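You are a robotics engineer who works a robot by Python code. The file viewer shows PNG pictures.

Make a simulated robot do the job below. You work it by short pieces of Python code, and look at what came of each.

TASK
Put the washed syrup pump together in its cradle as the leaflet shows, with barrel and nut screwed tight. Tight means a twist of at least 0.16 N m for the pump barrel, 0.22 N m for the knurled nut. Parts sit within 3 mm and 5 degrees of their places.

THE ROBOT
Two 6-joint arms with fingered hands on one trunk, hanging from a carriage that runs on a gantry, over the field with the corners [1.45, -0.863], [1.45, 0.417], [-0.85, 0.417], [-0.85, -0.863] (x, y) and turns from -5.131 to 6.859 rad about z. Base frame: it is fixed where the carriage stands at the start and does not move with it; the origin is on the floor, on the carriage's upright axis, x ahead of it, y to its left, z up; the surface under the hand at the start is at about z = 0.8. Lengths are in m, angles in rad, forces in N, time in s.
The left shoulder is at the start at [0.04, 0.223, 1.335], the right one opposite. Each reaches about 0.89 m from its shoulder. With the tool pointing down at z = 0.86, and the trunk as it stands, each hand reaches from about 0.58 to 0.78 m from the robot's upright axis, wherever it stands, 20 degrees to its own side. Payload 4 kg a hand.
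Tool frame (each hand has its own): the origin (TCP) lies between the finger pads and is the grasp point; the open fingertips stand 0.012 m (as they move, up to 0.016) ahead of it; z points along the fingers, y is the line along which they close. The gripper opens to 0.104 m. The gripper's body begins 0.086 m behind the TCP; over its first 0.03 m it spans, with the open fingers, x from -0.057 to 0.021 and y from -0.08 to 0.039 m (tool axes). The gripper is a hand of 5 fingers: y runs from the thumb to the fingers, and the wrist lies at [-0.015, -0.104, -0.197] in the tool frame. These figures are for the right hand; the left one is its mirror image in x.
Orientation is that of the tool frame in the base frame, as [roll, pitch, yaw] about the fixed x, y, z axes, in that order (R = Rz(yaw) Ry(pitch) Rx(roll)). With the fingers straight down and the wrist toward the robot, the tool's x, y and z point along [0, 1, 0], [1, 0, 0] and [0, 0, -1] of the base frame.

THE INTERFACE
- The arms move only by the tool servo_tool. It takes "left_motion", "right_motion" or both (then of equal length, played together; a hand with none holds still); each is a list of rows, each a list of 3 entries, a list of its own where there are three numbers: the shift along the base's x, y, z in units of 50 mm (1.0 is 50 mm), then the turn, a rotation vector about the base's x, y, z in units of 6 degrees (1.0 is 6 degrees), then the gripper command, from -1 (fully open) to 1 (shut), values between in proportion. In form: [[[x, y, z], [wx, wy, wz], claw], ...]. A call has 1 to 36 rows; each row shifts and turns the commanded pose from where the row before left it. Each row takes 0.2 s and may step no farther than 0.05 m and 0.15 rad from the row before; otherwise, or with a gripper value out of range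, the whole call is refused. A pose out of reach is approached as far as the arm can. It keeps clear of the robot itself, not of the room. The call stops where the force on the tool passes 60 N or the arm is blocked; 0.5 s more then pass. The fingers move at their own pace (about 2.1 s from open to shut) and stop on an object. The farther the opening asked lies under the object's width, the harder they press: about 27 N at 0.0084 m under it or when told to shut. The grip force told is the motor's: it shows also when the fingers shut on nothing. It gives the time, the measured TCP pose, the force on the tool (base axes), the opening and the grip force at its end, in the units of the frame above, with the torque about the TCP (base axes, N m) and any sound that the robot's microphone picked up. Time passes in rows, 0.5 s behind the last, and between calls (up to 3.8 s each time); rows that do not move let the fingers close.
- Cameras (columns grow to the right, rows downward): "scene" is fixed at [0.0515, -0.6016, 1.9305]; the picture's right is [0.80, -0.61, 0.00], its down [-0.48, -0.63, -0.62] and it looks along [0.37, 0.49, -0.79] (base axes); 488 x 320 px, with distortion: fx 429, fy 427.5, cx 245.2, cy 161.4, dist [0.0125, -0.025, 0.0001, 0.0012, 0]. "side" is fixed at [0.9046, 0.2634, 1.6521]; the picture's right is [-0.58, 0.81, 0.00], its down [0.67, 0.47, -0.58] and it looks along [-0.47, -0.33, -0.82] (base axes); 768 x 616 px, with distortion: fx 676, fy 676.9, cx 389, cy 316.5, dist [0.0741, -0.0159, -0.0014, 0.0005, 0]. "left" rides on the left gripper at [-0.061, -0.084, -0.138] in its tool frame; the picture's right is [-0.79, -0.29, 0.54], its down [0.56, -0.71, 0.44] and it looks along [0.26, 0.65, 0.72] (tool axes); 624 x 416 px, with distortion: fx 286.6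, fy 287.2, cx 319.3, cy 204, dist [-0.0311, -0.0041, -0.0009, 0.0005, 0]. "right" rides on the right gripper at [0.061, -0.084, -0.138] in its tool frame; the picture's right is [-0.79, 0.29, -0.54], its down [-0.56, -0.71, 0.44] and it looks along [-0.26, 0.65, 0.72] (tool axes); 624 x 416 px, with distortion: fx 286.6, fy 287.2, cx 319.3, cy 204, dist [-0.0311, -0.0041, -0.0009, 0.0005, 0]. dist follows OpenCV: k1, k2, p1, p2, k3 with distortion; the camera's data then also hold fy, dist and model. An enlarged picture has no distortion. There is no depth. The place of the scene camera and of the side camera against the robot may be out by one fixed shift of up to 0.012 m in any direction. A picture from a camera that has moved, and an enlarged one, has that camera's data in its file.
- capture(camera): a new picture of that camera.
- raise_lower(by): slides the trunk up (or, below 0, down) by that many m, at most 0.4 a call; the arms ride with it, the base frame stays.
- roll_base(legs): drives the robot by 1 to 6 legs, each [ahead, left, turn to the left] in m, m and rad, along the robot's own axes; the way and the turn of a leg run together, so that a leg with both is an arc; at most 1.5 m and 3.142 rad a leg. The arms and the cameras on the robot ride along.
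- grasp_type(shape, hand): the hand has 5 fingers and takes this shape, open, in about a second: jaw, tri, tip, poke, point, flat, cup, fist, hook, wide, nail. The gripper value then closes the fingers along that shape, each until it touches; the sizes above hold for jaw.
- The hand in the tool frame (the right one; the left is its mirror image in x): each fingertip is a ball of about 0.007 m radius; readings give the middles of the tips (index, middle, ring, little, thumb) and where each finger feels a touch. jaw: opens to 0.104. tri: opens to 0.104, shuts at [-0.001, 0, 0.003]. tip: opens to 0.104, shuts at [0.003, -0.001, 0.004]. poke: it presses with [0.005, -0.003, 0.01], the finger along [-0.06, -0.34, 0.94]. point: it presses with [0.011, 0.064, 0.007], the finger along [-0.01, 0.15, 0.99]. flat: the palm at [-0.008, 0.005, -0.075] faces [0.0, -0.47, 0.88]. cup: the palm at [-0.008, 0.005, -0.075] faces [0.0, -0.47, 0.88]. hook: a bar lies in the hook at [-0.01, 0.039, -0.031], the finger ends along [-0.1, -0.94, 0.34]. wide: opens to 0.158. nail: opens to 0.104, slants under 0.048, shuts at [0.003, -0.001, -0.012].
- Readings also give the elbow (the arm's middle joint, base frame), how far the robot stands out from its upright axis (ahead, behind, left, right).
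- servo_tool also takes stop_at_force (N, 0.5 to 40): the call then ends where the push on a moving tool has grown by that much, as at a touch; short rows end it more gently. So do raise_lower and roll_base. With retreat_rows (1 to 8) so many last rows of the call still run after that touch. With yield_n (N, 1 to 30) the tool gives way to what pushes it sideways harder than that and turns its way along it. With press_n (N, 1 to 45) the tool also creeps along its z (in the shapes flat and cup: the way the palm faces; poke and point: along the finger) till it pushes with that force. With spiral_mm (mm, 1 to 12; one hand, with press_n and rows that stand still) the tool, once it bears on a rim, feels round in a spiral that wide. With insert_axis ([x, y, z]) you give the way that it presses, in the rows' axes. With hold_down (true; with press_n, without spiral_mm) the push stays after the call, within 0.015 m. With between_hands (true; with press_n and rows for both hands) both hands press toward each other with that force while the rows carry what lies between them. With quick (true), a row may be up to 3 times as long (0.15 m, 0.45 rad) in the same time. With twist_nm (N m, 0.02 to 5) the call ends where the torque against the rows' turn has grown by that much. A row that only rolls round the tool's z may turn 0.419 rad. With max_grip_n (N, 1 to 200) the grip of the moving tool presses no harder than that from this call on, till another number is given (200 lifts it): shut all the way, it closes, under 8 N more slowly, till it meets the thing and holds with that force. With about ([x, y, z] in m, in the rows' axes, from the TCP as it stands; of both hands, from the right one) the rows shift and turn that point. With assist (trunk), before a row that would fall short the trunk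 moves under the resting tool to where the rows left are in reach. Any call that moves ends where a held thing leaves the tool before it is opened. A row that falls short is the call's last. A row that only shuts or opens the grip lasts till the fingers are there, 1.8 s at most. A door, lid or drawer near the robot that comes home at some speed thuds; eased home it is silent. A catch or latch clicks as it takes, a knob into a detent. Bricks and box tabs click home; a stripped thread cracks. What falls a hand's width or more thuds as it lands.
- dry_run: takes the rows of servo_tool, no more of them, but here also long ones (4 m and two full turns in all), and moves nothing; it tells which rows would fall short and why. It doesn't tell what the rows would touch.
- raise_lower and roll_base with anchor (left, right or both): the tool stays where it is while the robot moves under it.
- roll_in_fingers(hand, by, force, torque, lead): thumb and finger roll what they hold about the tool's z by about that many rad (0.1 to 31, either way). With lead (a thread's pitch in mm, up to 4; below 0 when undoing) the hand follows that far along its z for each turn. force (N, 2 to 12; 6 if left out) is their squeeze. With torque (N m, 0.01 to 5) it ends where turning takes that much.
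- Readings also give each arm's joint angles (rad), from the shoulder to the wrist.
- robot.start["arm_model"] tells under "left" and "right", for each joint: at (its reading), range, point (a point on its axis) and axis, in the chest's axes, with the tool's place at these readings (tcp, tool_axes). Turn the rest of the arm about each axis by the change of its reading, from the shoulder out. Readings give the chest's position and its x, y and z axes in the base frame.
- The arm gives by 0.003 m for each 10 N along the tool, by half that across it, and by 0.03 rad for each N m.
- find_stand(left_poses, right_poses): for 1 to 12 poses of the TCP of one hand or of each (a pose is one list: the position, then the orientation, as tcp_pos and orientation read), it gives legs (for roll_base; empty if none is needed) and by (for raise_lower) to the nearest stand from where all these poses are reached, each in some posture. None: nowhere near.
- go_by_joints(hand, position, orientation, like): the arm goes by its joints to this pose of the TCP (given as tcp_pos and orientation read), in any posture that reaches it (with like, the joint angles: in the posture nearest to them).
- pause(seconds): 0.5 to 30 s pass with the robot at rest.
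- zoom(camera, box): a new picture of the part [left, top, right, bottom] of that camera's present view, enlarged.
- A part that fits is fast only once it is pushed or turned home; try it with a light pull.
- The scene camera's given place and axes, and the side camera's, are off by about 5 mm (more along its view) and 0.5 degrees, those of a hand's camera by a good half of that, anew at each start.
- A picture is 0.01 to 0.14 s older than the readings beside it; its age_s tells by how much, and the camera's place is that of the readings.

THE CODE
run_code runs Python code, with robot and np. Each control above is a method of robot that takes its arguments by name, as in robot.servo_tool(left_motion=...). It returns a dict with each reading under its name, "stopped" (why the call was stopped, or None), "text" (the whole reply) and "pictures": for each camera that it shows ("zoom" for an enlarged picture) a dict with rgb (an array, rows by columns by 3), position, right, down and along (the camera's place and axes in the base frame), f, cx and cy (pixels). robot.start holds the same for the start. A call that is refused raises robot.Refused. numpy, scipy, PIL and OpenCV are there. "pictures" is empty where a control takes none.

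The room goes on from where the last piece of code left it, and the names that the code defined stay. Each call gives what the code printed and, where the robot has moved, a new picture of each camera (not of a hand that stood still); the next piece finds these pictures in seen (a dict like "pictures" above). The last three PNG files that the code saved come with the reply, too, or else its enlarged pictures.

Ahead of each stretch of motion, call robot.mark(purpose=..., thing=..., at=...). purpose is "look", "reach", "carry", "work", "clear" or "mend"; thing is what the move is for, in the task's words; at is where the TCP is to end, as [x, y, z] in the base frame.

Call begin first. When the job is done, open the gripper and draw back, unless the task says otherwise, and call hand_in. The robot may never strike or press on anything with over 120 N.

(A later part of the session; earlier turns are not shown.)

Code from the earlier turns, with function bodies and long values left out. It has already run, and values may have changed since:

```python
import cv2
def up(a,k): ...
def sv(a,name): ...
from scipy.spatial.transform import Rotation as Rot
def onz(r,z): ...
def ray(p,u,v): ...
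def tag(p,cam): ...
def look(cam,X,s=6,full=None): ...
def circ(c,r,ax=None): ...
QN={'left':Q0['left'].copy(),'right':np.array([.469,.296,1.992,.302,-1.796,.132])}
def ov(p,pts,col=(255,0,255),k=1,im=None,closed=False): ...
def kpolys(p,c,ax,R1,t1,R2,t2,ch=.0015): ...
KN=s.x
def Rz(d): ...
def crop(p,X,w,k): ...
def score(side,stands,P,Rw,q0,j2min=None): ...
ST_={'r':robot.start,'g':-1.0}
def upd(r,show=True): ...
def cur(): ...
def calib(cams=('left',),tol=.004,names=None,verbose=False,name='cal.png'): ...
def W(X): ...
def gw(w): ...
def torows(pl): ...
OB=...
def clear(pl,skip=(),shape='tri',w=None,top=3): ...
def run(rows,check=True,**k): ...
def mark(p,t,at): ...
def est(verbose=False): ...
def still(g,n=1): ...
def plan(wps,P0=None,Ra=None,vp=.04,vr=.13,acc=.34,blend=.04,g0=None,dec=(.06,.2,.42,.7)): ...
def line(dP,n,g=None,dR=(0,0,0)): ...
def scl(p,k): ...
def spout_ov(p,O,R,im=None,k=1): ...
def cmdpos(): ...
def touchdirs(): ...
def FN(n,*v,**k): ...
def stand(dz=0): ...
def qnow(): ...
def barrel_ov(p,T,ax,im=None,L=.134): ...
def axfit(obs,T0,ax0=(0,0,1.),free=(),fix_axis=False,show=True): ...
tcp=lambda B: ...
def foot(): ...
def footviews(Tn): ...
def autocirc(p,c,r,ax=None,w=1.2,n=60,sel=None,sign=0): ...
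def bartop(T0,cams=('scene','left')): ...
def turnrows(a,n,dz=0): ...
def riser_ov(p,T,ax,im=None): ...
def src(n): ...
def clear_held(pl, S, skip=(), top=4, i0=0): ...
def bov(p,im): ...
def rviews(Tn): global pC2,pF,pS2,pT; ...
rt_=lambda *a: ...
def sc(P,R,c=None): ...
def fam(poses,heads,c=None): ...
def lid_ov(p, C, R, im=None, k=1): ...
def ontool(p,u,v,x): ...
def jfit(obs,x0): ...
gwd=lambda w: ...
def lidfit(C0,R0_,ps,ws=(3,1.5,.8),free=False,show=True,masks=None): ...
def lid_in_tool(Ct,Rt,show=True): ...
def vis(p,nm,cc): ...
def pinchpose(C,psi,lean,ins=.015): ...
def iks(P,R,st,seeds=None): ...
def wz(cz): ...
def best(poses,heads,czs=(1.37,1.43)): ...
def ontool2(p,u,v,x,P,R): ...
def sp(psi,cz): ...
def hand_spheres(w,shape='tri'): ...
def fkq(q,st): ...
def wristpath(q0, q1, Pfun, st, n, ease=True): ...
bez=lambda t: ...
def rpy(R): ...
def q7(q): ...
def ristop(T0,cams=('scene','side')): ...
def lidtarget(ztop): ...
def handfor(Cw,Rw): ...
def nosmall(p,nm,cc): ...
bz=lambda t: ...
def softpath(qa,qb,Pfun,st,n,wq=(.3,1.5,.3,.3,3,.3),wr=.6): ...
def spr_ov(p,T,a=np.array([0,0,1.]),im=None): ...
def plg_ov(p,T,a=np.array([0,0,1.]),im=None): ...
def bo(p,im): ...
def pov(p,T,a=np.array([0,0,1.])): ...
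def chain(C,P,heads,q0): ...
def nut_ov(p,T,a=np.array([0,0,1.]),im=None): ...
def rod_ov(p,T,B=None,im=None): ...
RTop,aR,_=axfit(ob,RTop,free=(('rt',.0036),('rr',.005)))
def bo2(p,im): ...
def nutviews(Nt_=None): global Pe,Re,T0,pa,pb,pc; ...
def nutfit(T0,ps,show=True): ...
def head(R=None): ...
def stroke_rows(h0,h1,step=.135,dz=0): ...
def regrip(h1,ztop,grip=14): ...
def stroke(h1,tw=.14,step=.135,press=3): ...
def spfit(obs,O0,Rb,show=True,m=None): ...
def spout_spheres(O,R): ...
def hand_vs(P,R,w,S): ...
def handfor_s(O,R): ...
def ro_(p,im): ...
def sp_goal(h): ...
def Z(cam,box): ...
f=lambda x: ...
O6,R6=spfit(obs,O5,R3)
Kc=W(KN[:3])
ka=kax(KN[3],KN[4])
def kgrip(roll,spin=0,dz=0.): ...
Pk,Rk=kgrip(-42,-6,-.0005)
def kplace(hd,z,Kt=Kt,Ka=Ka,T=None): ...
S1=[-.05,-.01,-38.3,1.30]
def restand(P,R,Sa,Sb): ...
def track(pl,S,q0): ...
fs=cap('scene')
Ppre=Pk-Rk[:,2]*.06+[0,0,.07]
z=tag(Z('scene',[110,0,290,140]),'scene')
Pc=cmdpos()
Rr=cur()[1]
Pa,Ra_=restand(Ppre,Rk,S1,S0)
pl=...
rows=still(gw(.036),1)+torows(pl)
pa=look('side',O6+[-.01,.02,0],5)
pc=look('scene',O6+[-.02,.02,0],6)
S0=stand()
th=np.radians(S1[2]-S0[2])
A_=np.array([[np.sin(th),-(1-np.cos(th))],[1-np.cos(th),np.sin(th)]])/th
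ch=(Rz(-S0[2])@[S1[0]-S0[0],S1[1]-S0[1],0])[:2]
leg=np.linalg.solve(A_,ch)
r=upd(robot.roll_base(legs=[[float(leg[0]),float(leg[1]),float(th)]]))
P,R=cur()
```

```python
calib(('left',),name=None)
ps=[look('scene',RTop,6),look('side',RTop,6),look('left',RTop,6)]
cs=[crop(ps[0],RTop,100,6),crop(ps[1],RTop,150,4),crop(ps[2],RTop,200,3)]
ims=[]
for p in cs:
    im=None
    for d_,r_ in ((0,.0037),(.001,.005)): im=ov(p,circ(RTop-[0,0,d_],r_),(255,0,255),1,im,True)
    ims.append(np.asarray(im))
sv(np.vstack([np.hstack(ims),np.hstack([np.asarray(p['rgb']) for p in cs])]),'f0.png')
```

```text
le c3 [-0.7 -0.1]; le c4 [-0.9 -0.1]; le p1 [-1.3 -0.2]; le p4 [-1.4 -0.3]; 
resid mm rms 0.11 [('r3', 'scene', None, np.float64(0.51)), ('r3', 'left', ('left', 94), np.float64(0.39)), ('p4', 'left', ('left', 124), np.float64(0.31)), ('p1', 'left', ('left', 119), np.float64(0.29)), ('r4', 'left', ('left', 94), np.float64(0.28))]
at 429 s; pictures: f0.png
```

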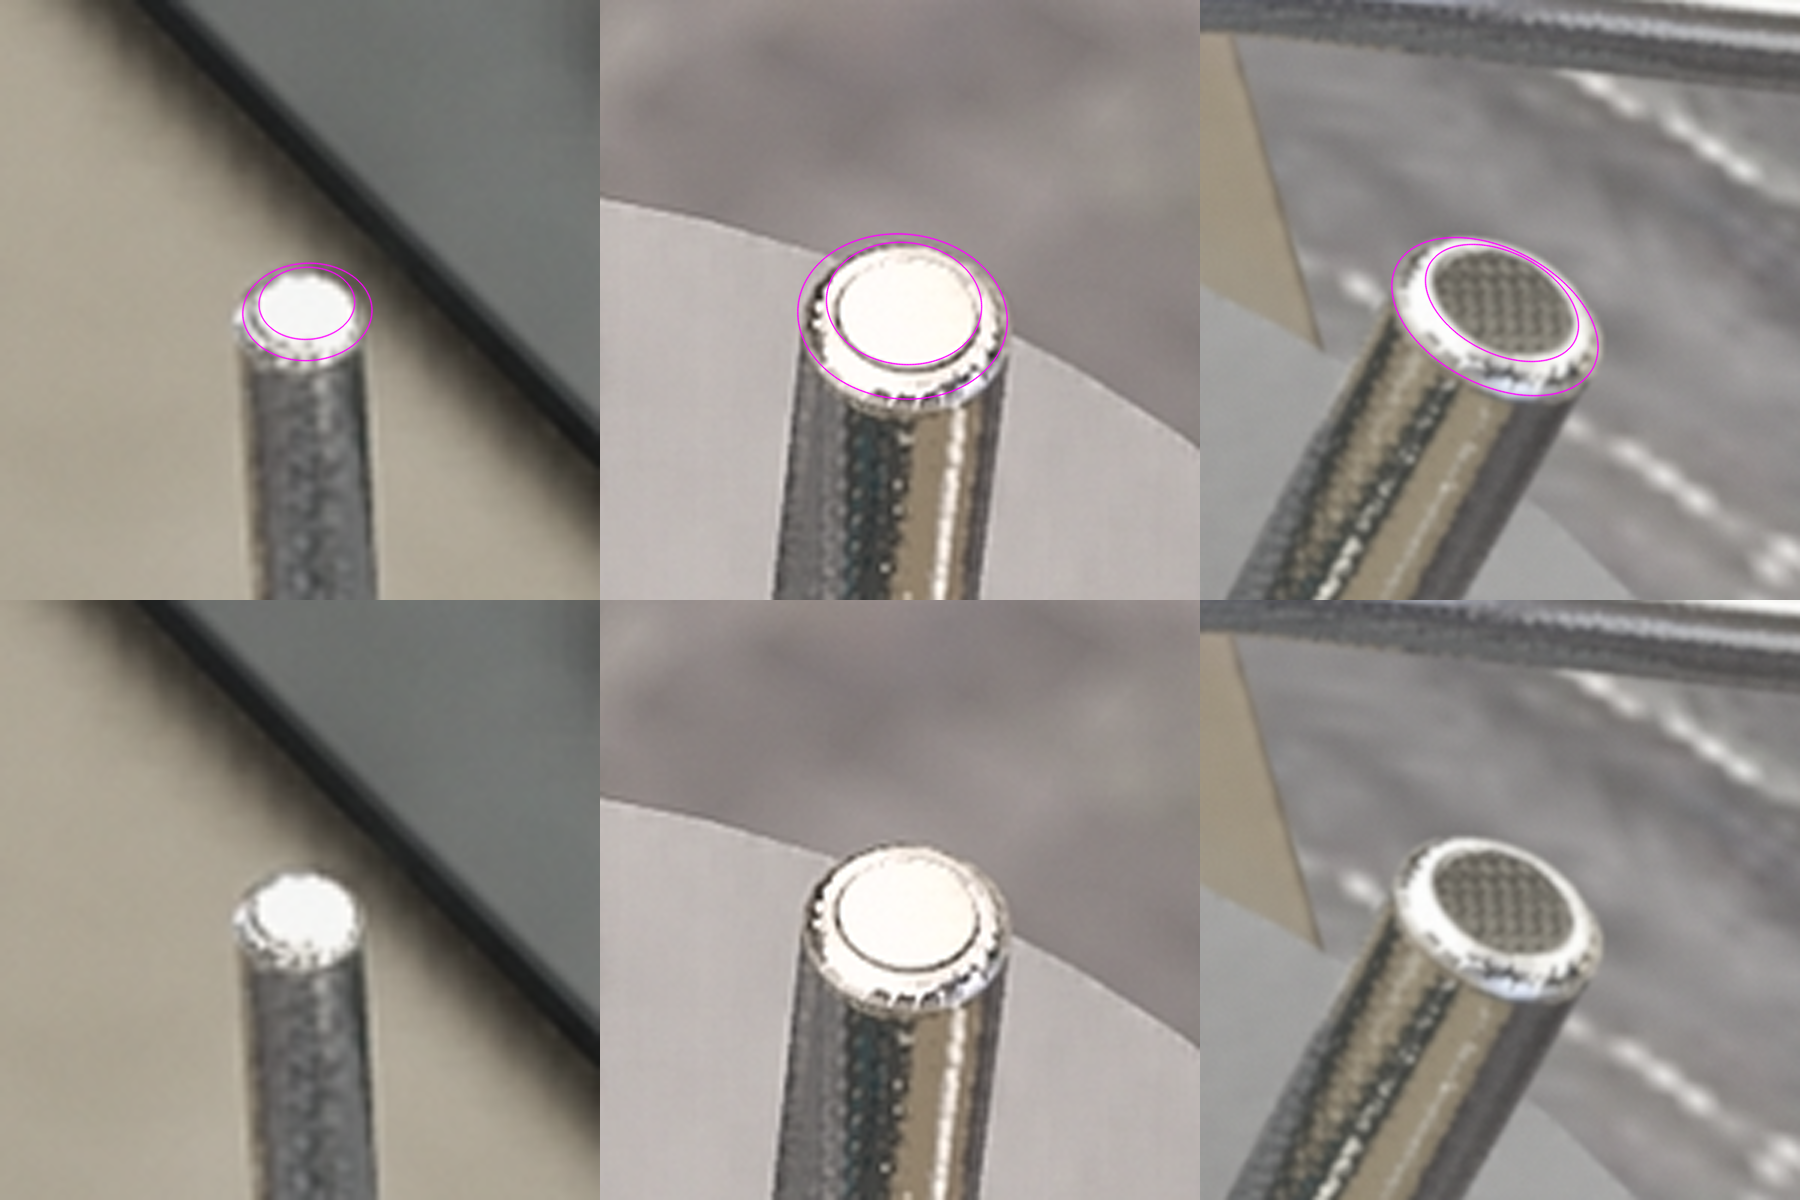

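```python
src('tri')
rs=[ray(cs[0],302,309),ray(cs[1],308,310),ray(cs[2],304,302)]
A=sum(np.eye(3)-np.outer(d,d) for o,d in rs); b=sum((np.eye(3)-np.outer(d,d))@o for o,d in rs); RTop=np.linalg.solve(A,b); print(RTop,[round(1000*np.linalg.norm(np.cross(RTop-o,d)),2) for o,d in rs])
KVa=[look('scene',Kc,6),look('left',Kc,5)]
S1=stand(-.15); print(score('left',[S1],Pk,Rk,qnow())[0])
P,R=cur(); mark('reach','orange knob',P-[0,0,.15])
r=upd(robot.raise_lower(by=-.15)); print(stand(),r['right_tcp_pos'])
calib(('left',),name=None); Kc=W(KN[:3])
KVb=[look('left',Kc,3)]
ims=[]
for i,p in enumerate(KVa+KVb):
    p=crop(p,Kc,120,5) if p['cam']=='scene' else crop(p,Kc,300,2)
    im=np.asarray(p['rgb']).copy()
    for q in kpolys(p,Kc,ka,*KN[5:9]): cv2.polylines(im,[np.round(q).astype(np.int32)],True,(0,0,255),1)
    sv(im,'f%d.png'%i)
```

```text
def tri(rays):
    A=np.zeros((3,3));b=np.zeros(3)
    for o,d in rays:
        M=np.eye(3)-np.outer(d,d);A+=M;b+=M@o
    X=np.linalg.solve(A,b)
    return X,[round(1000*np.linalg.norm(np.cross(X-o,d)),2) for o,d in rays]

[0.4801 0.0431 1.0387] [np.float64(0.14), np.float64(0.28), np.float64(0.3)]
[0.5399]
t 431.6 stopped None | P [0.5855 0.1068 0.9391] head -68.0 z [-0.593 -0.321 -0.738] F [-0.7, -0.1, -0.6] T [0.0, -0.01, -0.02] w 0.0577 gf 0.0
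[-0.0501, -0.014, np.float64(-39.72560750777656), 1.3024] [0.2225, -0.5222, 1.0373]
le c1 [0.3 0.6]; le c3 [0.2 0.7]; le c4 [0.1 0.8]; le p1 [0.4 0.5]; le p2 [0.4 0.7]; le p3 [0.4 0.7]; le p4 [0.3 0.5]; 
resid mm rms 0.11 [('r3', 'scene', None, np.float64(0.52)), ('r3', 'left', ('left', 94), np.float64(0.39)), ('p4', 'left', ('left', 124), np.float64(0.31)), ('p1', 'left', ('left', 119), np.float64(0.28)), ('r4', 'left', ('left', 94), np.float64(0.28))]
at 432 s; pictures: scene, right, left, side, f0.png, f1.png, f2.png
```

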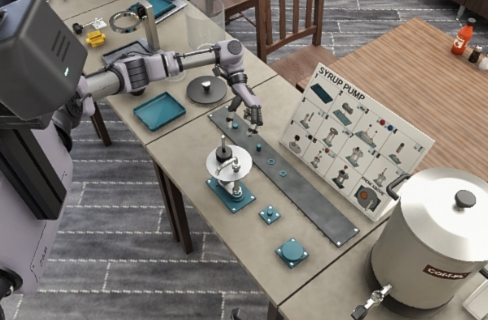

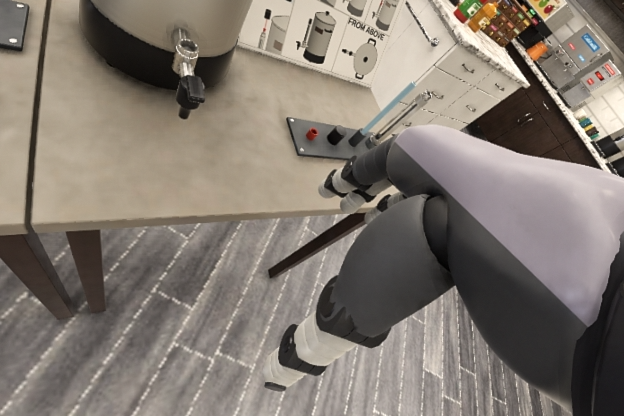

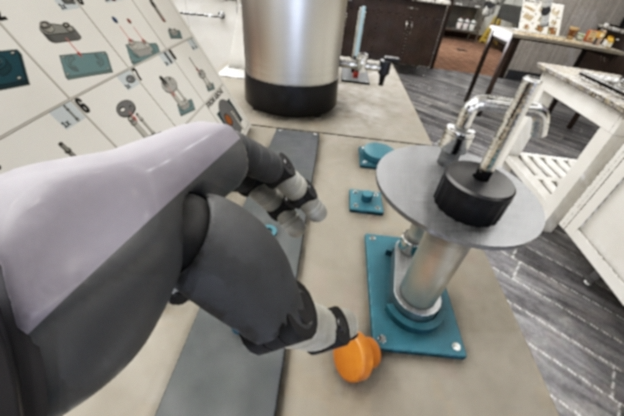

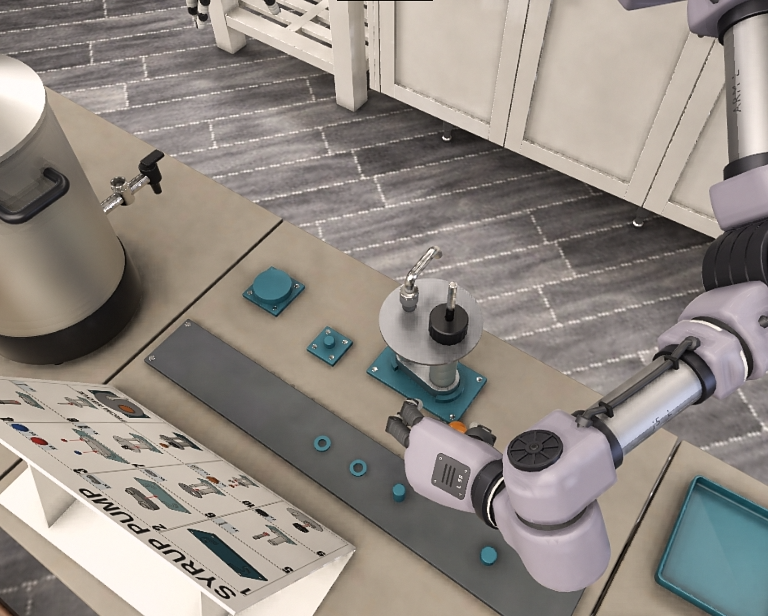

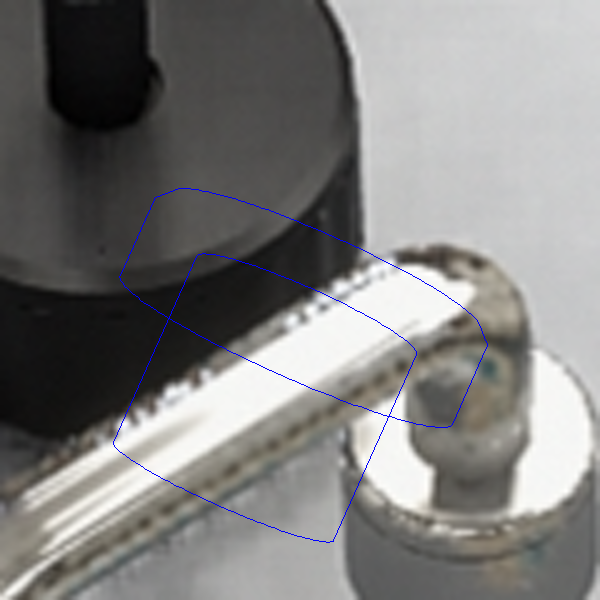

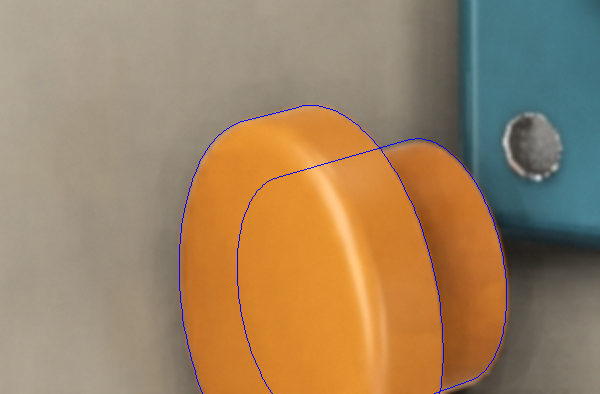

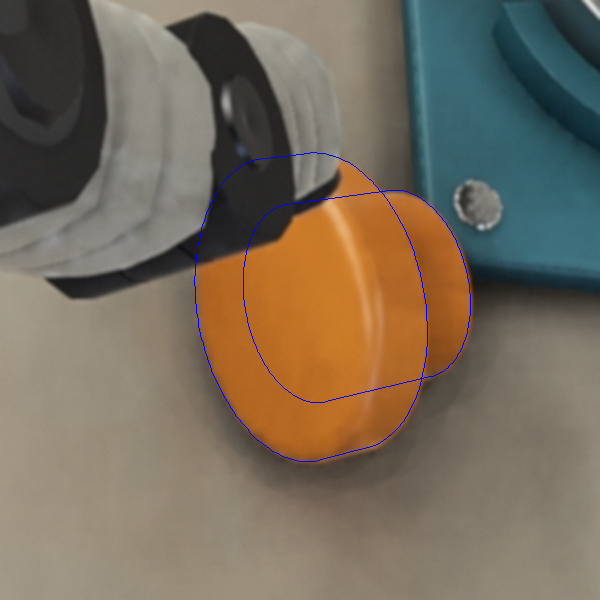

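```python
Pk,Rk=kgrip(-42,-6,-.0007)
Pc=cmdpos(); Pe,Re=est(); Rr=cur()[1]; print(Pc,Pe,(Pe-Pc)*1000,np.degrees(Rot.from_matrix(Re@Rr.T).as_rotvec()))
P1=Pk-Rk[:,2]*.022
pl=plan([(Pk-Rk[:,2]*.05,Rk),(P1,Rk)],Pc,Rr,vp=.025,blend=.03); print(clear(pl,skip=('knob',)))
mark('reach','orange knob',Pk)
r=run(torows(pl))
calib(('left',),name=None); Pc=cmdpos(); Pe,Re=est(); print((Pe-Pc)*1000,(Pe-P1)*1000,np.degrees(Rot.from_matrix(Re@Rk.T).as_rotvec())); print(r['left_fingertips'])
p=look('left',Kc,3); im=np.asarray(p['rgb']).copy()
for q in kpolys(p,Kc,ka,*KN[5:9]): cv2.polylines(im,[np.round(q).astype(np.int32)],True,(0,0,255),1)
sv(im,'f0.png'); print('knob in tool',Re.T@(Kc-Pe),Re.T@ka)
```

```text
[0.5856 0.1066 0.9394] [0.5847 0.107  0.9391] [-0.8712  0.3668 -0.2603] [-0.1984  0.0076 -0.1413]
[('rack', np.float64(20.0), 8), ('pegR', np.float64(23.9), 8), ('table', np.float64(26.4), 8)]
t 433.7 stopped None | P [0.5621 0.1145 0.84  ] head -66.5 z [-0.588 -0.333 -0.737] F [-0.5, -0.1, -1.3] T [0.01, 0.04, 0.04] w 0.0581 gf 0.0
    left joints allow a turn about the tool's z of: [0.175, -2.094]
le c1 [-0.6  0.6]; le c3 [-0.3  0.4]; le p3 [-0.7  0.6]; le p4 [-0.7  0.2]; 
resid mm rms 0.11 [('r3', 'scene', None, np.float64(0.51)), ('r3', 'left', ('left', 94), np.float64(0.39)), ('p4', 'left', ('left', 124), np.float64(0.3)), ('p1', 'left', ('left', 119), np.float64(0.28)), ('r4', 'left', ('left', 94), np.float64(0.28))]
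[-0.4853  1.0233 -0.9143] [-0.521   0.9539 -0.8428] [-0.0834  0.2898 -0.3007]
[[-0.0085, 0.0361, 0.0039], [0.0103, 0.0359, 0.0042], [0.0261, -0.0067, -0.055], [0.0423, -0.0098, -0.0613], [0.0, -0.0369, 0.0032]]
knob in tool [0.001  0.0002 0.0247] [ 0.374  -0.0046 -0.9274]
at 434 s; pictures: scene, left, side, f0.png
```

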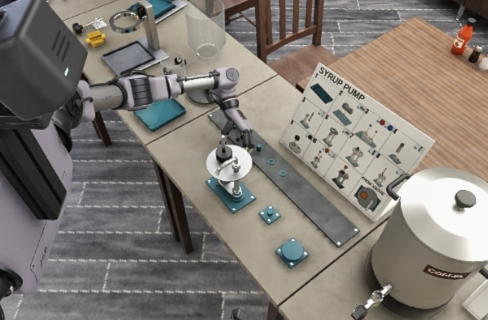

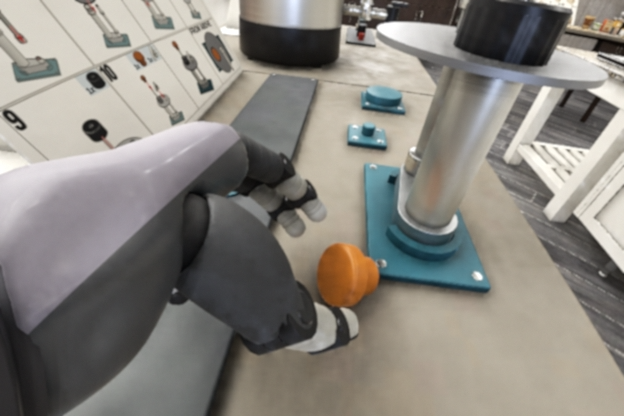

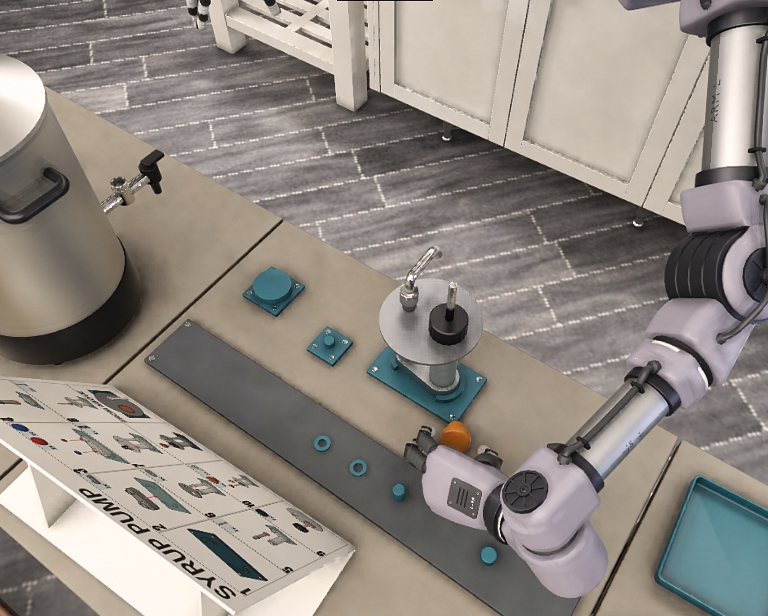

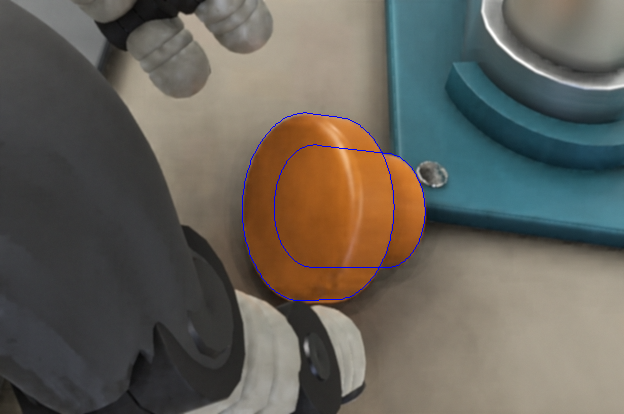

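```python
d=Re@(Re.T@(Kc-Pe)-np.array([.001,-.0008,.0035]))
mark('reach','orange knob',Pc+d)
r=run(line(d*.8,4,g=gw(.056))+line(d*.2,2,g=gw(.054)),stop_at_force=4)
if r['stopped'] is None:
    r=run(still(1,2),max_grip_n=14)
    print(r['left_fingertips'])
calib(('left',),name=None); Pe,Re=est()
kv=[look('left',Kc,4),crop(look('side',Kc,6),Kc,400,2)]
for i,p in enumerate(kv):
    im=np.asarray(p['rgb']).copy()
    for q in kpolys(p,Kc,ka,*KN[5:9]): cv2.polylines(im,[np.round(q).astype(np.int32)],True,(0,0,255),1)
    sv(up(im,2) if i==0 else im,'f%d.png'%i)
print('knob in tool',Re.T@(Kc-Pe),Re.T@ka)
```

```text
t 435.4 stopped None | P [0.5496 0.1064 0.8234] head -66.5 z [-0.588 -0.333 -0.737] F [0.4, 0.3, -0.6] T [0.04, -0.02, 0.02] w 0.0541 gf 0.1
    left joints allow a turn about the tool's z of: [0.175, -2.094]
t 437.3 stopped None | P [0.5495 0.1064 0.8233] head -66.5 z [-0.588 -0.333 -0.737] F [0.2, 0.4, 0.9] T [0.0, 0.01, -0.03] w 0.0321 gf 13.4
    left_mean force: [0.08, 0.06, -0.02]
    left_touch: [[-0.0062, 0.0176, 0.0045], [0.0074, 0.0161, 0.0042], -, -, [-0.0011, -0.0197, 0.0041]]
    left joints allow a turn about the tool's z of: [0.175, -2.094]
[[-0.0078, 0.022, 0.0041], [0.0107, 0.0217, 0.0042], [0.026, -0.0071, -0.0622], [0.0424, -0.0102, -0.0667], [-0.0002, -0.0253, 0.0031]]
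le c1 [0.3 0.2]; le c3 [0.3 0. ]; le c4 [0.3 0.2]; le p4 [0.6 0. ]; 
resid mm rms 0.11 [('r3', 'scene', None, np.float64(0.51)), ('r3', 'left', ('left', 94), np.float64(0.39)), ('p4', 'left', ('left', 124), np.float64(0.31)), ('r4', 'left', ('left', 94), np.float64(0.28)), ('p1', 'left', ('left', 119), np.float64(0.28))]
knob in tool [ 0.0021 -0.0014  0.0018] [ 0.3728 -0.0031 -0.9279]
at 437 s; pictures: scene, left, side, f0.png, f1.png
```

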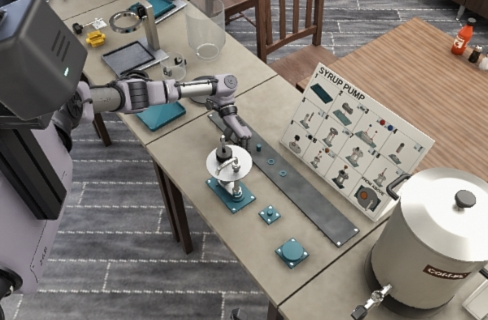

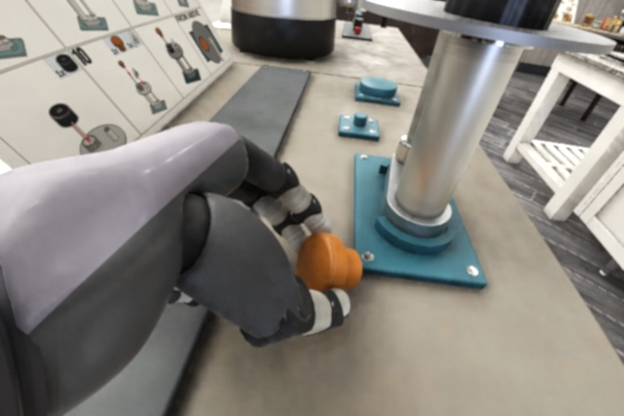

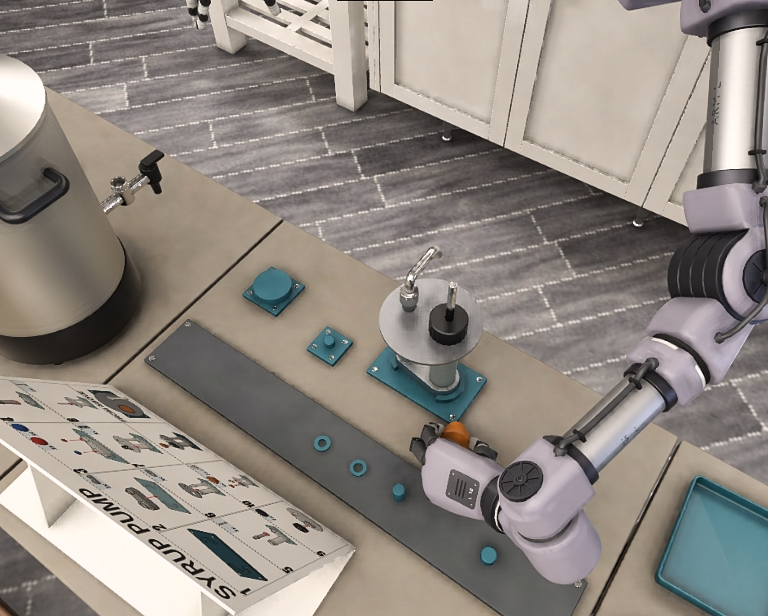

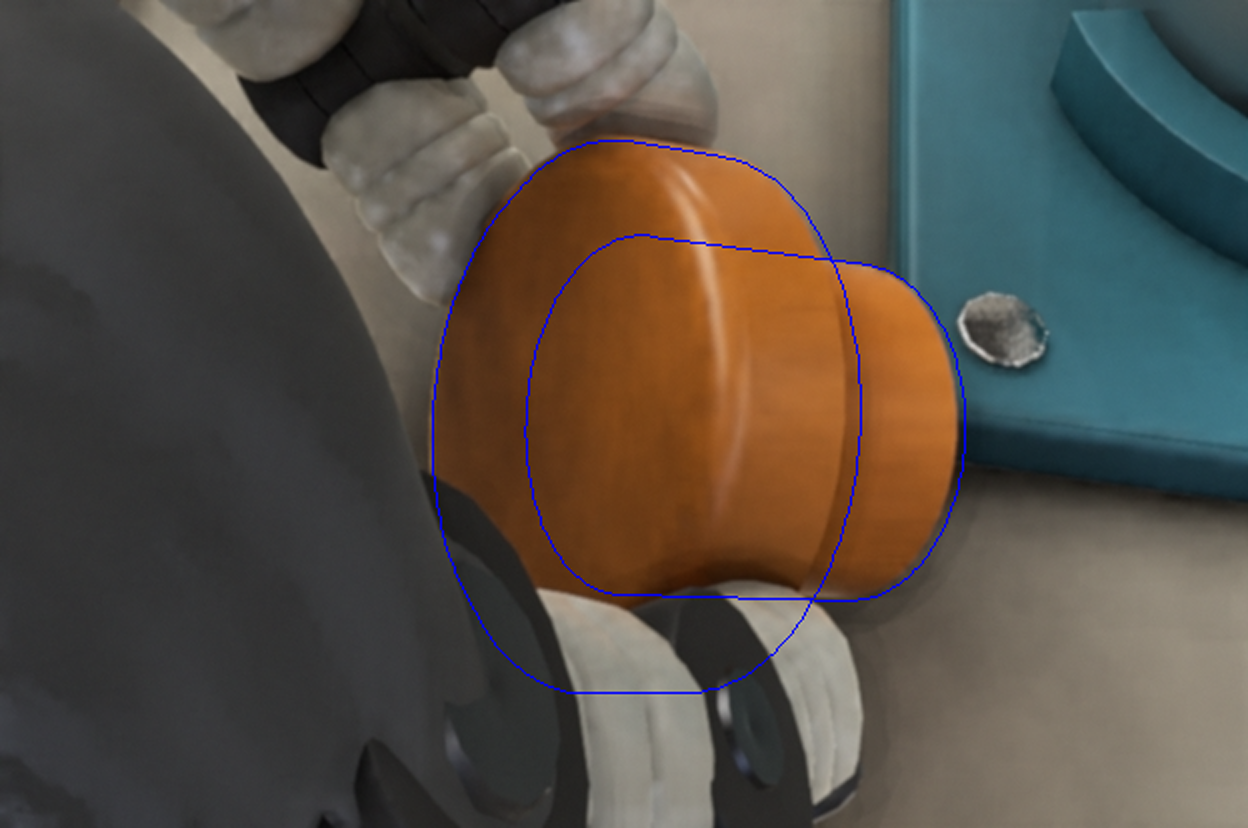

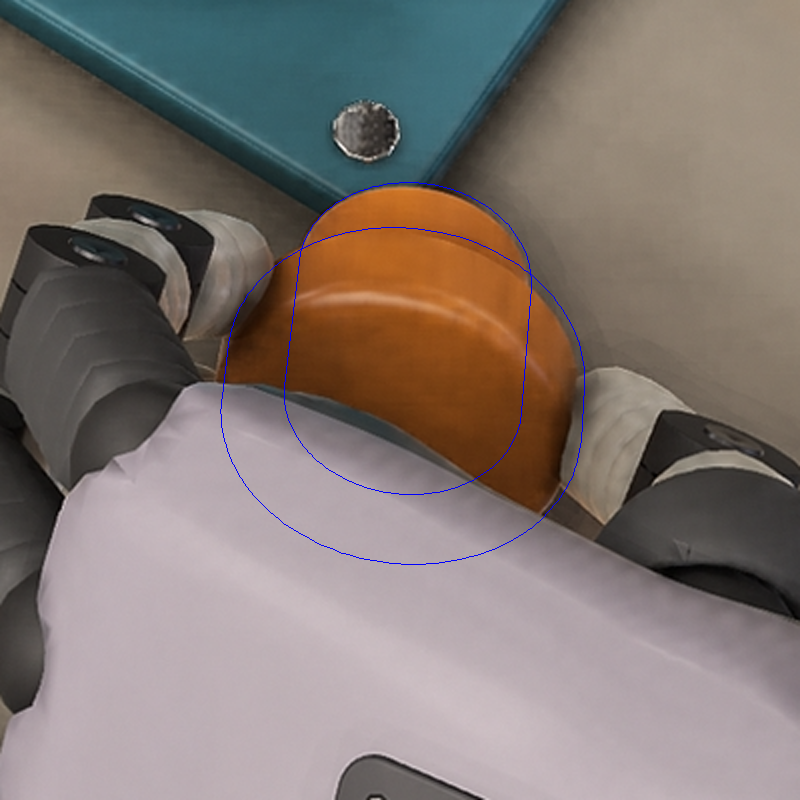

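```python
Kt=Re.T@(Kc-Pe)+[.0002,0.0002,-.0004]; Ka=Re.T@ka; Rk=Re.copy()
def knob_spheres(Kt,Ka):
    return np.vstack([np.c_[circ(Kt,.0145,Ka)[::15],np.full(len(circ(Kt,.0145,Ka)[::15]),.0056)],np.c_[circ(Kt-Ka*.0185,.009,Ka)[::20],np.full(len(circ(Kt,.0145,Ka)[::20]),.0045)]])
KS=knob_spheres(Kt,Ka)
Pc=cmdpos(); Rr=cur()[1]; print(ST_['r']['trunk travel left (down, up)'] if 'trunk travel left (down, up)' in ST_['r'] else [l for l in ST_['r']['text'].split('\n') if 'trunk' in l])
UP=.16; S2=stand(UP)
lift=[(Pc+[0,0,z],Rr,gw(.032)) for z in np.linspace(.004,UP,17)]
print(clear(lift,skip=('knob',),w=.032),clear_held(lift,KS,skip=('knob',)))
for hd in (-50,-40,-30,-20,-10,0):
    Ph,Rh=kplace(hd,RTop[2]+.0224+.012,Kt,Ka); Pp,_=kplace(hd,RTop[2]+.0224-.03,Kt,Ka)
    P0=Pc+[0,0,UP]; Rm=Rot.from_rotvec(.45*Rot.from_matrix(Rh@Rr.T).as_rotvec()).as_matrix()@Rr
    pl=plan([(np.r_[P0[:2]*.85+Ph[:2]*.15,1.075],Rm),(Ph+[0.012,0.012,.012],Rot.from_rotvec(.92*Rot.from_matrix(Rh@Rr.T).as_rotvec()).as_matrix()@Rr),(Ph,Rh)],P0,Rr,vp=.025,vr=.11,blend=.04)
    ms,q=track(pl+[(Pp,Rh,1)],S2,qnow())
    print(hd,len(pl),ms.round(2),q.round(2)); print('   ',clear(pl+[(Pp,Rh,1)],skip=('knob','rod'),w=.032,top=2),clear(pl,skip=('knob',),w=.032,top=2),clear_held(pl,KS,skip=('knob',),top=2),Rh[:,2].round(2),(Ph+Rh@[-.061,-.084,-.138]).round(3),(Ph+Rh@[.015,-.104,-.197]).round(3))
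```

```text
[-0.632, 0.168]
[('rack', np.float64(8.7), 0), ('table', np.float64(13.8), 0), ('lidP', np.float64(22.6), 11)] [('table', np.float64(5.7), 0), ('cradle', np.float64(12.9), 0), ('lidP', np.float64(23.3), 12), ('rack', np.float64(42.3), 0)]
-50 16 [ 0.53  0.6   0.73  0.89  0.7   0.41 -1.   -1.   -1.   -1.   -1.   -1.   -1.   -1.   -1.   -1.   -1.  ] [-1.15  2.57  2.27  2.86  1.18 -0.72]
    [('spoutV', np.float64(21.5), 16), ('spoutH', np.float64(24.0), 16)] [('rod', np.float64(28.5), 15), ('lidP', np.float64(44.4), 0)] [('rod', np.float64(13.2), 14), ('lidP', np.float64(34.3), 0)] [ 0.28  0.24 -0.93] [0.342 0.035 1.179] [0.367 0.081 1.262]
-40 16 [ 0.53  0.6   0.74  0.9   0.65  0.31 -1.   -1.   -1.   -1.   -1.   -1.   -1.   -1.   -1.   -1.   -1.  ] [-1.15  2.57  2.27  2.86  1.23 -0.55]
    [('spoutV', np.float64(24.0), 16), ('spoutH', np.float64(27.0), 16)] [('rod', np.float64(28.4), 15), ('lidP', np.float64(44.4), 0)] [('rod', np.float64(13.2), 14), ('lidP', np.float64(34.3), 0)] [ 0.24  0.29 -0.93] [0.346 0.011 1.179] [0.362 0.061 1.262]
-30 17 [ 0.53  0.6   0.74  0.9   0.68  0.38 -1.   -1.   -1.   -1.   -1.   -1.   -1.   -1.   -1.   -1.   -1.   -1.  ] [-1.15  2.57  2.27  2.86  1.23 -0.39]
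    [('spoutV', np.float64(27.4), 17), ('spoutH', np.float64(30.9), 17)] [('rod', np.float64(28.3), 16), ('lidP', np.float64(44.4), 0)] [('rod', np.float64(13.2), 15), ('lidP', np.float64(34.3), 0)] [ 0.18  0.32 -0.93] [ 0.353 -0.012  1.179] [0.361 0.04  1.262]
-20 18 [ 0.53  0.6   0.74  0.91  0.69  0.43 -1.   -1.   -1.   -1.   -1.   -1.   -1.   -1.   -1.   -1.   -1.   -1.   -1.  ] [-1.15  2.57  2.27  2.86  1.22 -0.23]
    [('spoutV', np.float64(31.5), 18), ('spoutH', np.float64(35.4), 18)] [('rod', np.float64(28.3), 17), ('lidP', np.float64(44.4), 0)] [('rod', np.float64(13.2), 16), ('lidP', np.float64(34.3), 0)] [ 0.12  0.35 -0.93] [ 0.365 -0.033  1.179] [0.363 0.02  1.262]
-10 19 [ 0.53  0.6   0.73  0.91  0.71  0.47  0.06 -1.   -1.   -1.   -1.   -1.   -1.   -1.   -1.   -1.   -1.   -1.   -1.   -1.  ] [-1.15  2.57  2.27  2.86  1.17 -0.1 ]
    [('spoutV', np.float64(35.8), 19), ('spoutH', np.float64(40.2), 19)] [('rod', np.float64(28.2), 18), ('lidP', np.float64(44.4), 0)] [('rod', np.float64(13.2), 17), ('lidP', np.float64(34.3), 0)] [ 0.06  0.37 -0.93] [ 0.38  -0.052  1.179] [ 0.369 -0.     1.262]
0 20 [ 0.53  0.6   0.73  0.91  0.73  0.5   0.1  -1.   -1.   -1.   -1.   -1.   -1.   -1.   -1.   -1.   -1.   -1.   -1.   -1.   -1.  ] [-1.15  2.57  2.26  2.86  1.11  0.02]
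    [('spoutV', np.float64(40.3), 20), ('lidP', np.float64(44.4), 0)] [('rod', np.float64(28.2), 19), ('lidP', np.float64(44.4), 0)] [('rod', np.float64(13.2), 18), ('lidP', np.float64(34.3), 0)] [-0.    0.37 -0.93] [ 0.398 -0.068  1.179] [ 0.378 -0.019  1.262]
at 437 s; pictures: scene, side
```

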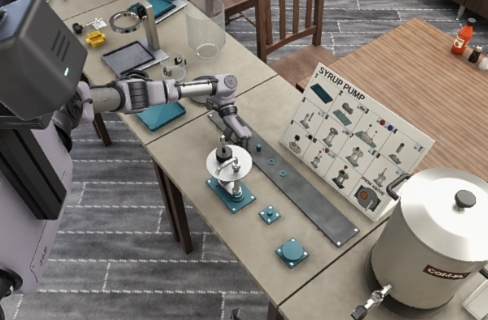

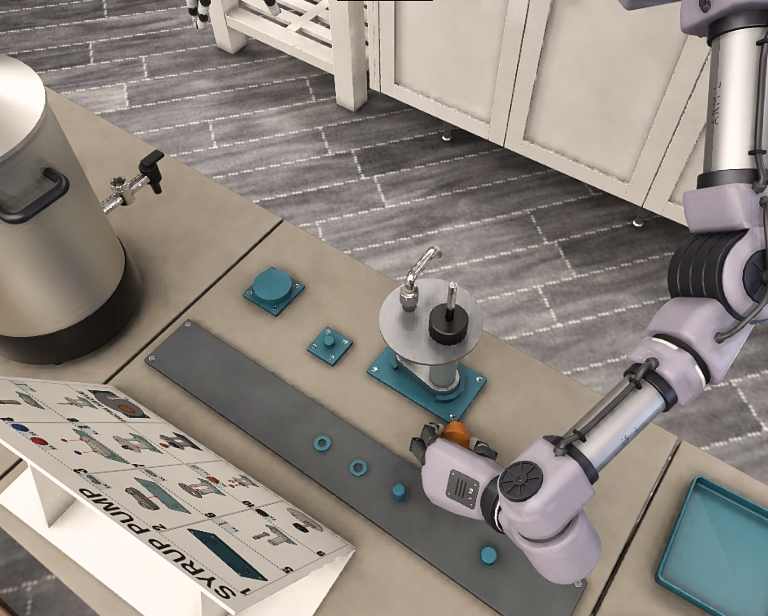

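```python
S2=stand(.165)
q0=qnow(); P0=Pc+[0,0,.165]; q0=score('left',[S2],P0,Rr,q0)[1][0]
for hd in (-50,-40,-30,-20,-10,0):
    Ph,Rh=kplace(hd,RTop[2]+.0224+.012,Kt,Ka); Pp,_=kplace(hd,RTop[2]+.0224-.03,Kt,Ka)
    m1,q1,_=score('left',[S2],Ph,Rh,QN['left']); m2,q2,_=score('left',[S2],Pp,Rh,q1[0])
    print(hd,m1.round(2),q1.round(2),m2.round(2),q2.round(2))
hd=-20; Ph,Rh=kplace(hd,RTop[2]+.0224+.012,Kt,Ka); q1=score('left',[S2],Ph,Rh,QN['left'])[1][0]
Q=np.linspace(q0,q1,13); Ps,Rs,pts=fkq(Q,S2)
for P,R,q in zip(Ps,Rs,Q): print(P.round(3),round(head(R)),R[:,2].round(2),(R@Ka).round(2),q.round(2))
```

```text
-50 [0.18] [[-0.35  0.39  2.33  0.01 -1.3  -0.04]] [0.29] [[-0.37  0.32  2.22 -0.03 -1.17 -0.08]]
-40 [0.22] [[-0.28  0.25  2.29 -0.15 -1.39 -0.01]] [0.33] [[-0.31  0.21  2.18 -0.19 -1.24  0.  ]]
-30 [0.27] [[-0.21  0.14  2.25 -0.31 -1.45  0.05]] [0.37] [[-0.26  0.12  2.14 -0.34 -1.3   0.1 ]]
-20 [0.33] [[-0.15  0.06  2.19 -0.46 -1.51  0.14]] [0.43] [[-0.2   0.06  2.08 -0.47 -1.37  0.21]]
-10 [0.37] [[-0.1   0.01  2.12 -0.58 -1.57  0.26]] [0.37] [[-0.15  0.01  2.02 -0.58 -1.44  0.34]]
0 [0.31] [[-0.04 -0.01  2.05 -0.67 -1.64  0.38]] [0.32] [[-0.09 -0.01  1.96 -0.67 -1.53  0.47]]
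[0.549 0.106 0.99 ] -66 [-0.59 -0.33 -0.74] [0.81 0.4  0.43] [ 0.18  0.86  0.99  1.88 -1.48 -0.85]
[0.525 0.098 0.959] -71 [-0.62 -0.18 -0.77] [0.84 0.28 0.47] [ 0.15  0.79  1.09  1.69 -1.48 -0.77]
[0.507 0.09  0.936] -74 [-0.61 -0.05 -0.79] [0.84 0.16 0.51] [ 0.12  0.72  1.19  1.49 -1.48 -0.69]
[0.494 0.082 0.919] -75 [-0.58  0.07 -0.81] [0.82 0.07 0.56] [ 0.09  0.66  1.29  1.3  -1.49 -0.6 ]
[0.487 0.073 0.908] -74 [-0.52  0.17 -0.84] [ 0.79 -0.01  0.62] [ 0.07  0.59  1.39  1.1  -1.49 -0.52]
[0.483 0.062 0.905] -72 [-0.45  0.25 -0.86] [ 0.73 -0.07  0.68] [ 0.04  0.53  1.49  0.91 -1.49 -0.44]
[0.483 0.051 0.909] -67 [-0.37  0.3  -0.88] [ 0.66 -0.1   0.74] [ 0.01  0.46  1.59  0.71 -1.49 -0.35]
[0.485 0.04  0.921] -60 [-0.28  0.34 -0.9 ] [ 0.58 -0.11  0.81] [-0.02  0.39  1.69  0.52 -1.49 -0.27]
[0.487 0.03  0.94 ] -53 [-0.2   0.35 -0.91] [ 0.48 -0.11  0.87] [-0.04  0.33  1.79  0.32 -1.5  -0.19]
[0.489 0.024 0.965] -45 [-0.11  0.36 -0.93] [ 0.38 -0.09  0.92] [-0.07  0.26  1.89  0.13 -1.5  -0.1 ]
[0.489 0.023 0.997] -37 [-0.03  0.36 -0.93] [ 0.26 -0.06  0.96] [-0.1   0.19  1.99 -0.07 -1.5  -0.02]
[0.487 0.028 1.033] -29 [ 0.05  0.35 -0.93] [ 0.13 -0.03  0.99] [-0.12  0.13  2.09 -0.26 -1.5   0.06]
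[0.48  0.04  1.074] -20 [ 0.12  0.35 -0.93] [-0. -0.  1.] [-0.15  0.06  2.19 -0.46 -1.51  0.14]
at 437 s; pictures: none, as the robot has not moved
```

```python
from scipy.optimize import minimize
HS=np.vstack([hand_spheres(.032),KS]); offW=W([.48,0,.81])-[.48,0,.81]
def clr(Ps,Rs):
    X=Ps[:,None]+np.einsum('nij,kj->nki',Rs,HS[:,:3])-offW; out=np.full(len(Ps),1.)
    for n in ('lidP','nutP','rod','spoutV','spoutH','leaflet2'):
        o=OB[n]
        if o[0]=='c': d=np.stack([np.hypot(X[...,0]-o[1],X[...,1]-o[2])-o[3],np.maximum(X[...,2]-o[5],o[4]-X[...,2])],-1)
        else: d=np.stack([np.maximum(o[1]-X[...,0],X[...,0]-o[2]),np.maximum(o[3]-X[...,1],X[...,1]-o[4]),X[...,2]-o[5]],-1)
        out=np.minimum(out,(np.linalg.norm(np.maximum(d,0),axis=-1)+np.minimum(d.max(-1),0)-HS[:,3]).min(1))
    return out
OB['leaflet2']=('b',.73,.95,-.34,.10,1.1)
def smin(Q):
    P,R,_=fkq(Q,S2); J=[]
    for k in range(6):
        dq=np.zeros(6); dq[k]=1e-4; P2,R2,_=fkq(Q+dq,S2); J.append(np.c_[(P2-P)/1e-4/.3,Rot.from_matrix(R2@R.transpose(0,2,1)).as_rotvec()/1e-4])
    return np.linalg.svd(np.stack(J,-1),compute_uv=False)[:,-1],np.linalg.det(np.stack(J,-1))
tt=np.linspace(0,1,30)[:,None]
def bzq(x,qa,qb): return (1-tt)**3*qa+3*tt*(1-tt)**2*x[:6]+3*tt**2*(1-tt)*x[6:]+tt**3*qb
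def cost(x,qa,qb):
    Q=bzq(x,qa,qb); P,R,_=fkq(Q,S2); c=clr(P,R); want=np.minimum(.025,.0115+.1*(1-tt[:,0]))
    dP=np.linalg.norm(np.diff(P,axis=0),axis=1); dRr=np.linalg.norm(Rot.from_matrix(R[1:]@R[:-1].transpose(0,2,1)).as_rotvec(),axis=1)
    s,_=smin(Q)
    return 30*np.sum((dP/.2)**2+(dRr/1.2)**2)+3*np.sum(np.diff(Q,axis=0)**2)+3e4*np.sum(np.maximum(want-c,0)**2)+300*np.sum(np.maximum(.12-s,0)**2)+30*np.sum(np.maximum(Q[:,2]-2.3,0)**2)
print(smin(np.array([q0,q1])))
best_={}
for hd in (-35,-20):
    Ph,Rh=kplace(hd,RTop[2]+.0224+.012,Kt,Ka); q1=score('left',[S2],Ph,Rh,QN['left'])[1][0]
    x0=np.r_[q0*.67+q1*.33+[.25,0,.1,0,0,0],q0*.33+q1*.67+[.3,0,.2,0,0,0]]
    s=minimize(cost,x0,args=(q0,q1),method='L-BFGS-B',options=dict(maxiter=80)); Q=bzq(s.x,q0,q1); P,R,_=fkq(Q,S2); best_[hd]=(Q,P,R,Ph,Rh)
    print(hd,s.fun,np.linalg.norm(np.diff(P,axis=0),axis=1).sum())
    sm,dt=smin(Q); c=clr(P,R)
    for i in list(range(0,30,3))+[29]: print('  ',P[i].round(3),round(head(R[i])),(R[i]@Ka).round(2),Q[i].round(2),sm[i].round(2),dt[i].round(2),round(c[i]*1000))
```

```text
(array([0.184 , 0.3257]), array([0.881 , 0.6299]))
-35 3.163277222072345 0.16582386328583582
   [0.549 0.106 0.99 ] -66 [0.81 0.4  0.43] [ 0.18  0.86  0.99  1.88 -1.48 -0.85] 0.18 0.88 38
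   [0.555 0.092 0.995] -66 [0.78 0.34 0.53] [ 0.11  0.88  1.21  1.75 -1.37 -0.67] 0.23 0.95 37
   [0.554 0.08  1.004] -66 [0.74 0.27 0.61] [ 0.04  0.89  1.42  1.59 -1.3  -0.48] 0.26 0.91 39
   [0.549 0.07  1.015] -64 [0.69 0.19 0.7 ] [-0.01  0.89  1.61  1.4  -1.28 -0.3 ] 0.27 0.82 42
   [0.544 0.061 1.026] -61 [0.61 0.13 0.78] [-0.05  0.87  1.78  1.18 -1.29 -0.14] 0.27 0.72 39
   [0.54  0.053 1.039] -57 [0.51 0.08 0.86] [-0.09  0.84  1.93  0.95 -1.31 -0.  ] 0.25 0.62 34
   [0.536 0.045 1.053] -52 [0.39 0.06 0.92] [-0.13  0.77  2.05  0.71 -1.35  0.1 ] 0.24 0.54 31
   [0.53  0.04  1.067] -47 [0.25 0.06 0.97] [-0.16  0.67  2.15  0.45 -1.39  0.16] 0.23 0.48 30
   [0.519 0.038 1.076] -42 [0.13 0.06 0.99] [-0.19  0.53  2.22  0.19 -1.42  0.16] 0.23 0.46 27
   [0.5   0.04  1.078] -37 [0.03 0.04 1.  ] [-0.22  0.34  2.26 -0.06 -1.43  0.1 ] 0.25 0.48 18
   [0.48  0.04  1.074] -35 [-0. -0.  1.] [-0.24  0.19  2.27 -0.24 -1.42  0.02] 0.28 0.5 13
-20 3.6538081594360925 0.16590944885770614
   [0.549 0.106 0.99 ] -66 [0.81 0.4  0.43] [ 0.18  0.86  0.99  1.88 -1.48 -0.85] 0.18 0.88 38
   [0.557 0.093 0.994] -65 [0.79 0.34 0.52] [ 0.12  0.87  1.21  1.72 -1.38 -0.62] 0.23 0.95 38
   [0.556 0.081 1.003] -64 [0.75 0.27 0.6 ] [ 0.07  0.87  1.41  1.53 -1.34 -0.41] 0.26 0.93 39
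   [0.55  0.07  1.013] -61 [0.7  0.19 0.69] [ 0.02  0.86  1.6   1.32 -1.34 -0.21] 0.28 0.86 42
   [0.545 0.061 1.024] -57 [0.62 0.12 0.77] [-0.02  0.83  1.78  1.09 -1.37 -0.04] 0.28 0.77 39
   [0.54  0.054 1.038] -51 [0.52 0.08 0.85] [-0.06  0.77  1.92  0.84 -1.42  0.09] 0.26 0.67 34
   [0.536 0.048 1.053] -44 [0.39 0.07 0.92] [-0.09  0.69  2.04  0.58 -1.47  0.19] 0.25 0.58 31
   [0.53  0.045 1.067] -36 [0.25 0.07 0.97] [-0.11  0.57  2.13  0.31 -1.52  0.25] 0.24 0.54 30
   [0.52  0.045 1.077] -29 [0.12 0.07 0.99] [-0.13  0.42  2.19  0.02 -1.54  0.26] 0.25 0.54 27
   [0.5   0.045 1.078] -23 [0.03 0.04 1.  ] [-0.15  0.22  2.2  -0.26 -1.53  0.21] 0.29 0.58 18
   [0.48  0.04  1.074] -20 [-0. -0.  1.] [-0.15  0.06  2.19 -0.46 -1.51  0.14] 0.33 0.63 13
at 437 s; pictures: none, as the robot has not moved
```

```python
mark('carry','orange knob',Pc+[0,0,.165])
r=upd(robot.raise_lower(by=.165)); print(stand())
calib(('left',),name=None); Pe,Re=est(); Kw=Pe+Re@Kt
kv=[look('left',Kw,4),crop(look('side',Kw,6),Kw,400,2),crop(look('scene',Kw,6),Kw,160,5)]
for i,p in enumerate(kv):
    im=np.asarray(p['rgb']).copy()
    for q in kpolys(p,Kw,Re@Ka,*KN[5:9]): cv2.polylines(im,[np.round(q).astype(np.int32)],True,(0,0,255),1)
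    sv(up(im,2) if i==0 else im,'f%d.png'%i)
```

```text
t 440.0 stopped None | P [0.5486 0.1057 0.9874] head -66.6 z [-0.588 -0.33  -0.739] F [-0.3, 0.2, -0.3] T [0.01, -0.02, -0.01] w 0.0311 gf 14.9
    left_touch: [[-0.0059, 0.0181, 0.0048], [0.0079, 0.0175, 0.0039], -, -, [-0.001, -0.0201, 0.0041]]
[-0.0508, -0.0145, np.float64(-39.72194588291852), 1.4625]
le c3 [-1.  -0.3]; le c4 [-1.  -0.4]; 
resid mm rms 0.11 [('r3', 'scene', None, np.float64(0.51)), ('r3', 'left', ('left', 94), np.float64(0.39)), ('p4', 'left', ('left', 124), np.float64(0.32)), ('r4', 'left', ('left', 94), np.float64(0.28)), ('p1', 'left', ('left', 119), np.float64(0.28))]
at 440 s; pictures: scene, right, left, side, f0.png, f1.png, f2.png
```

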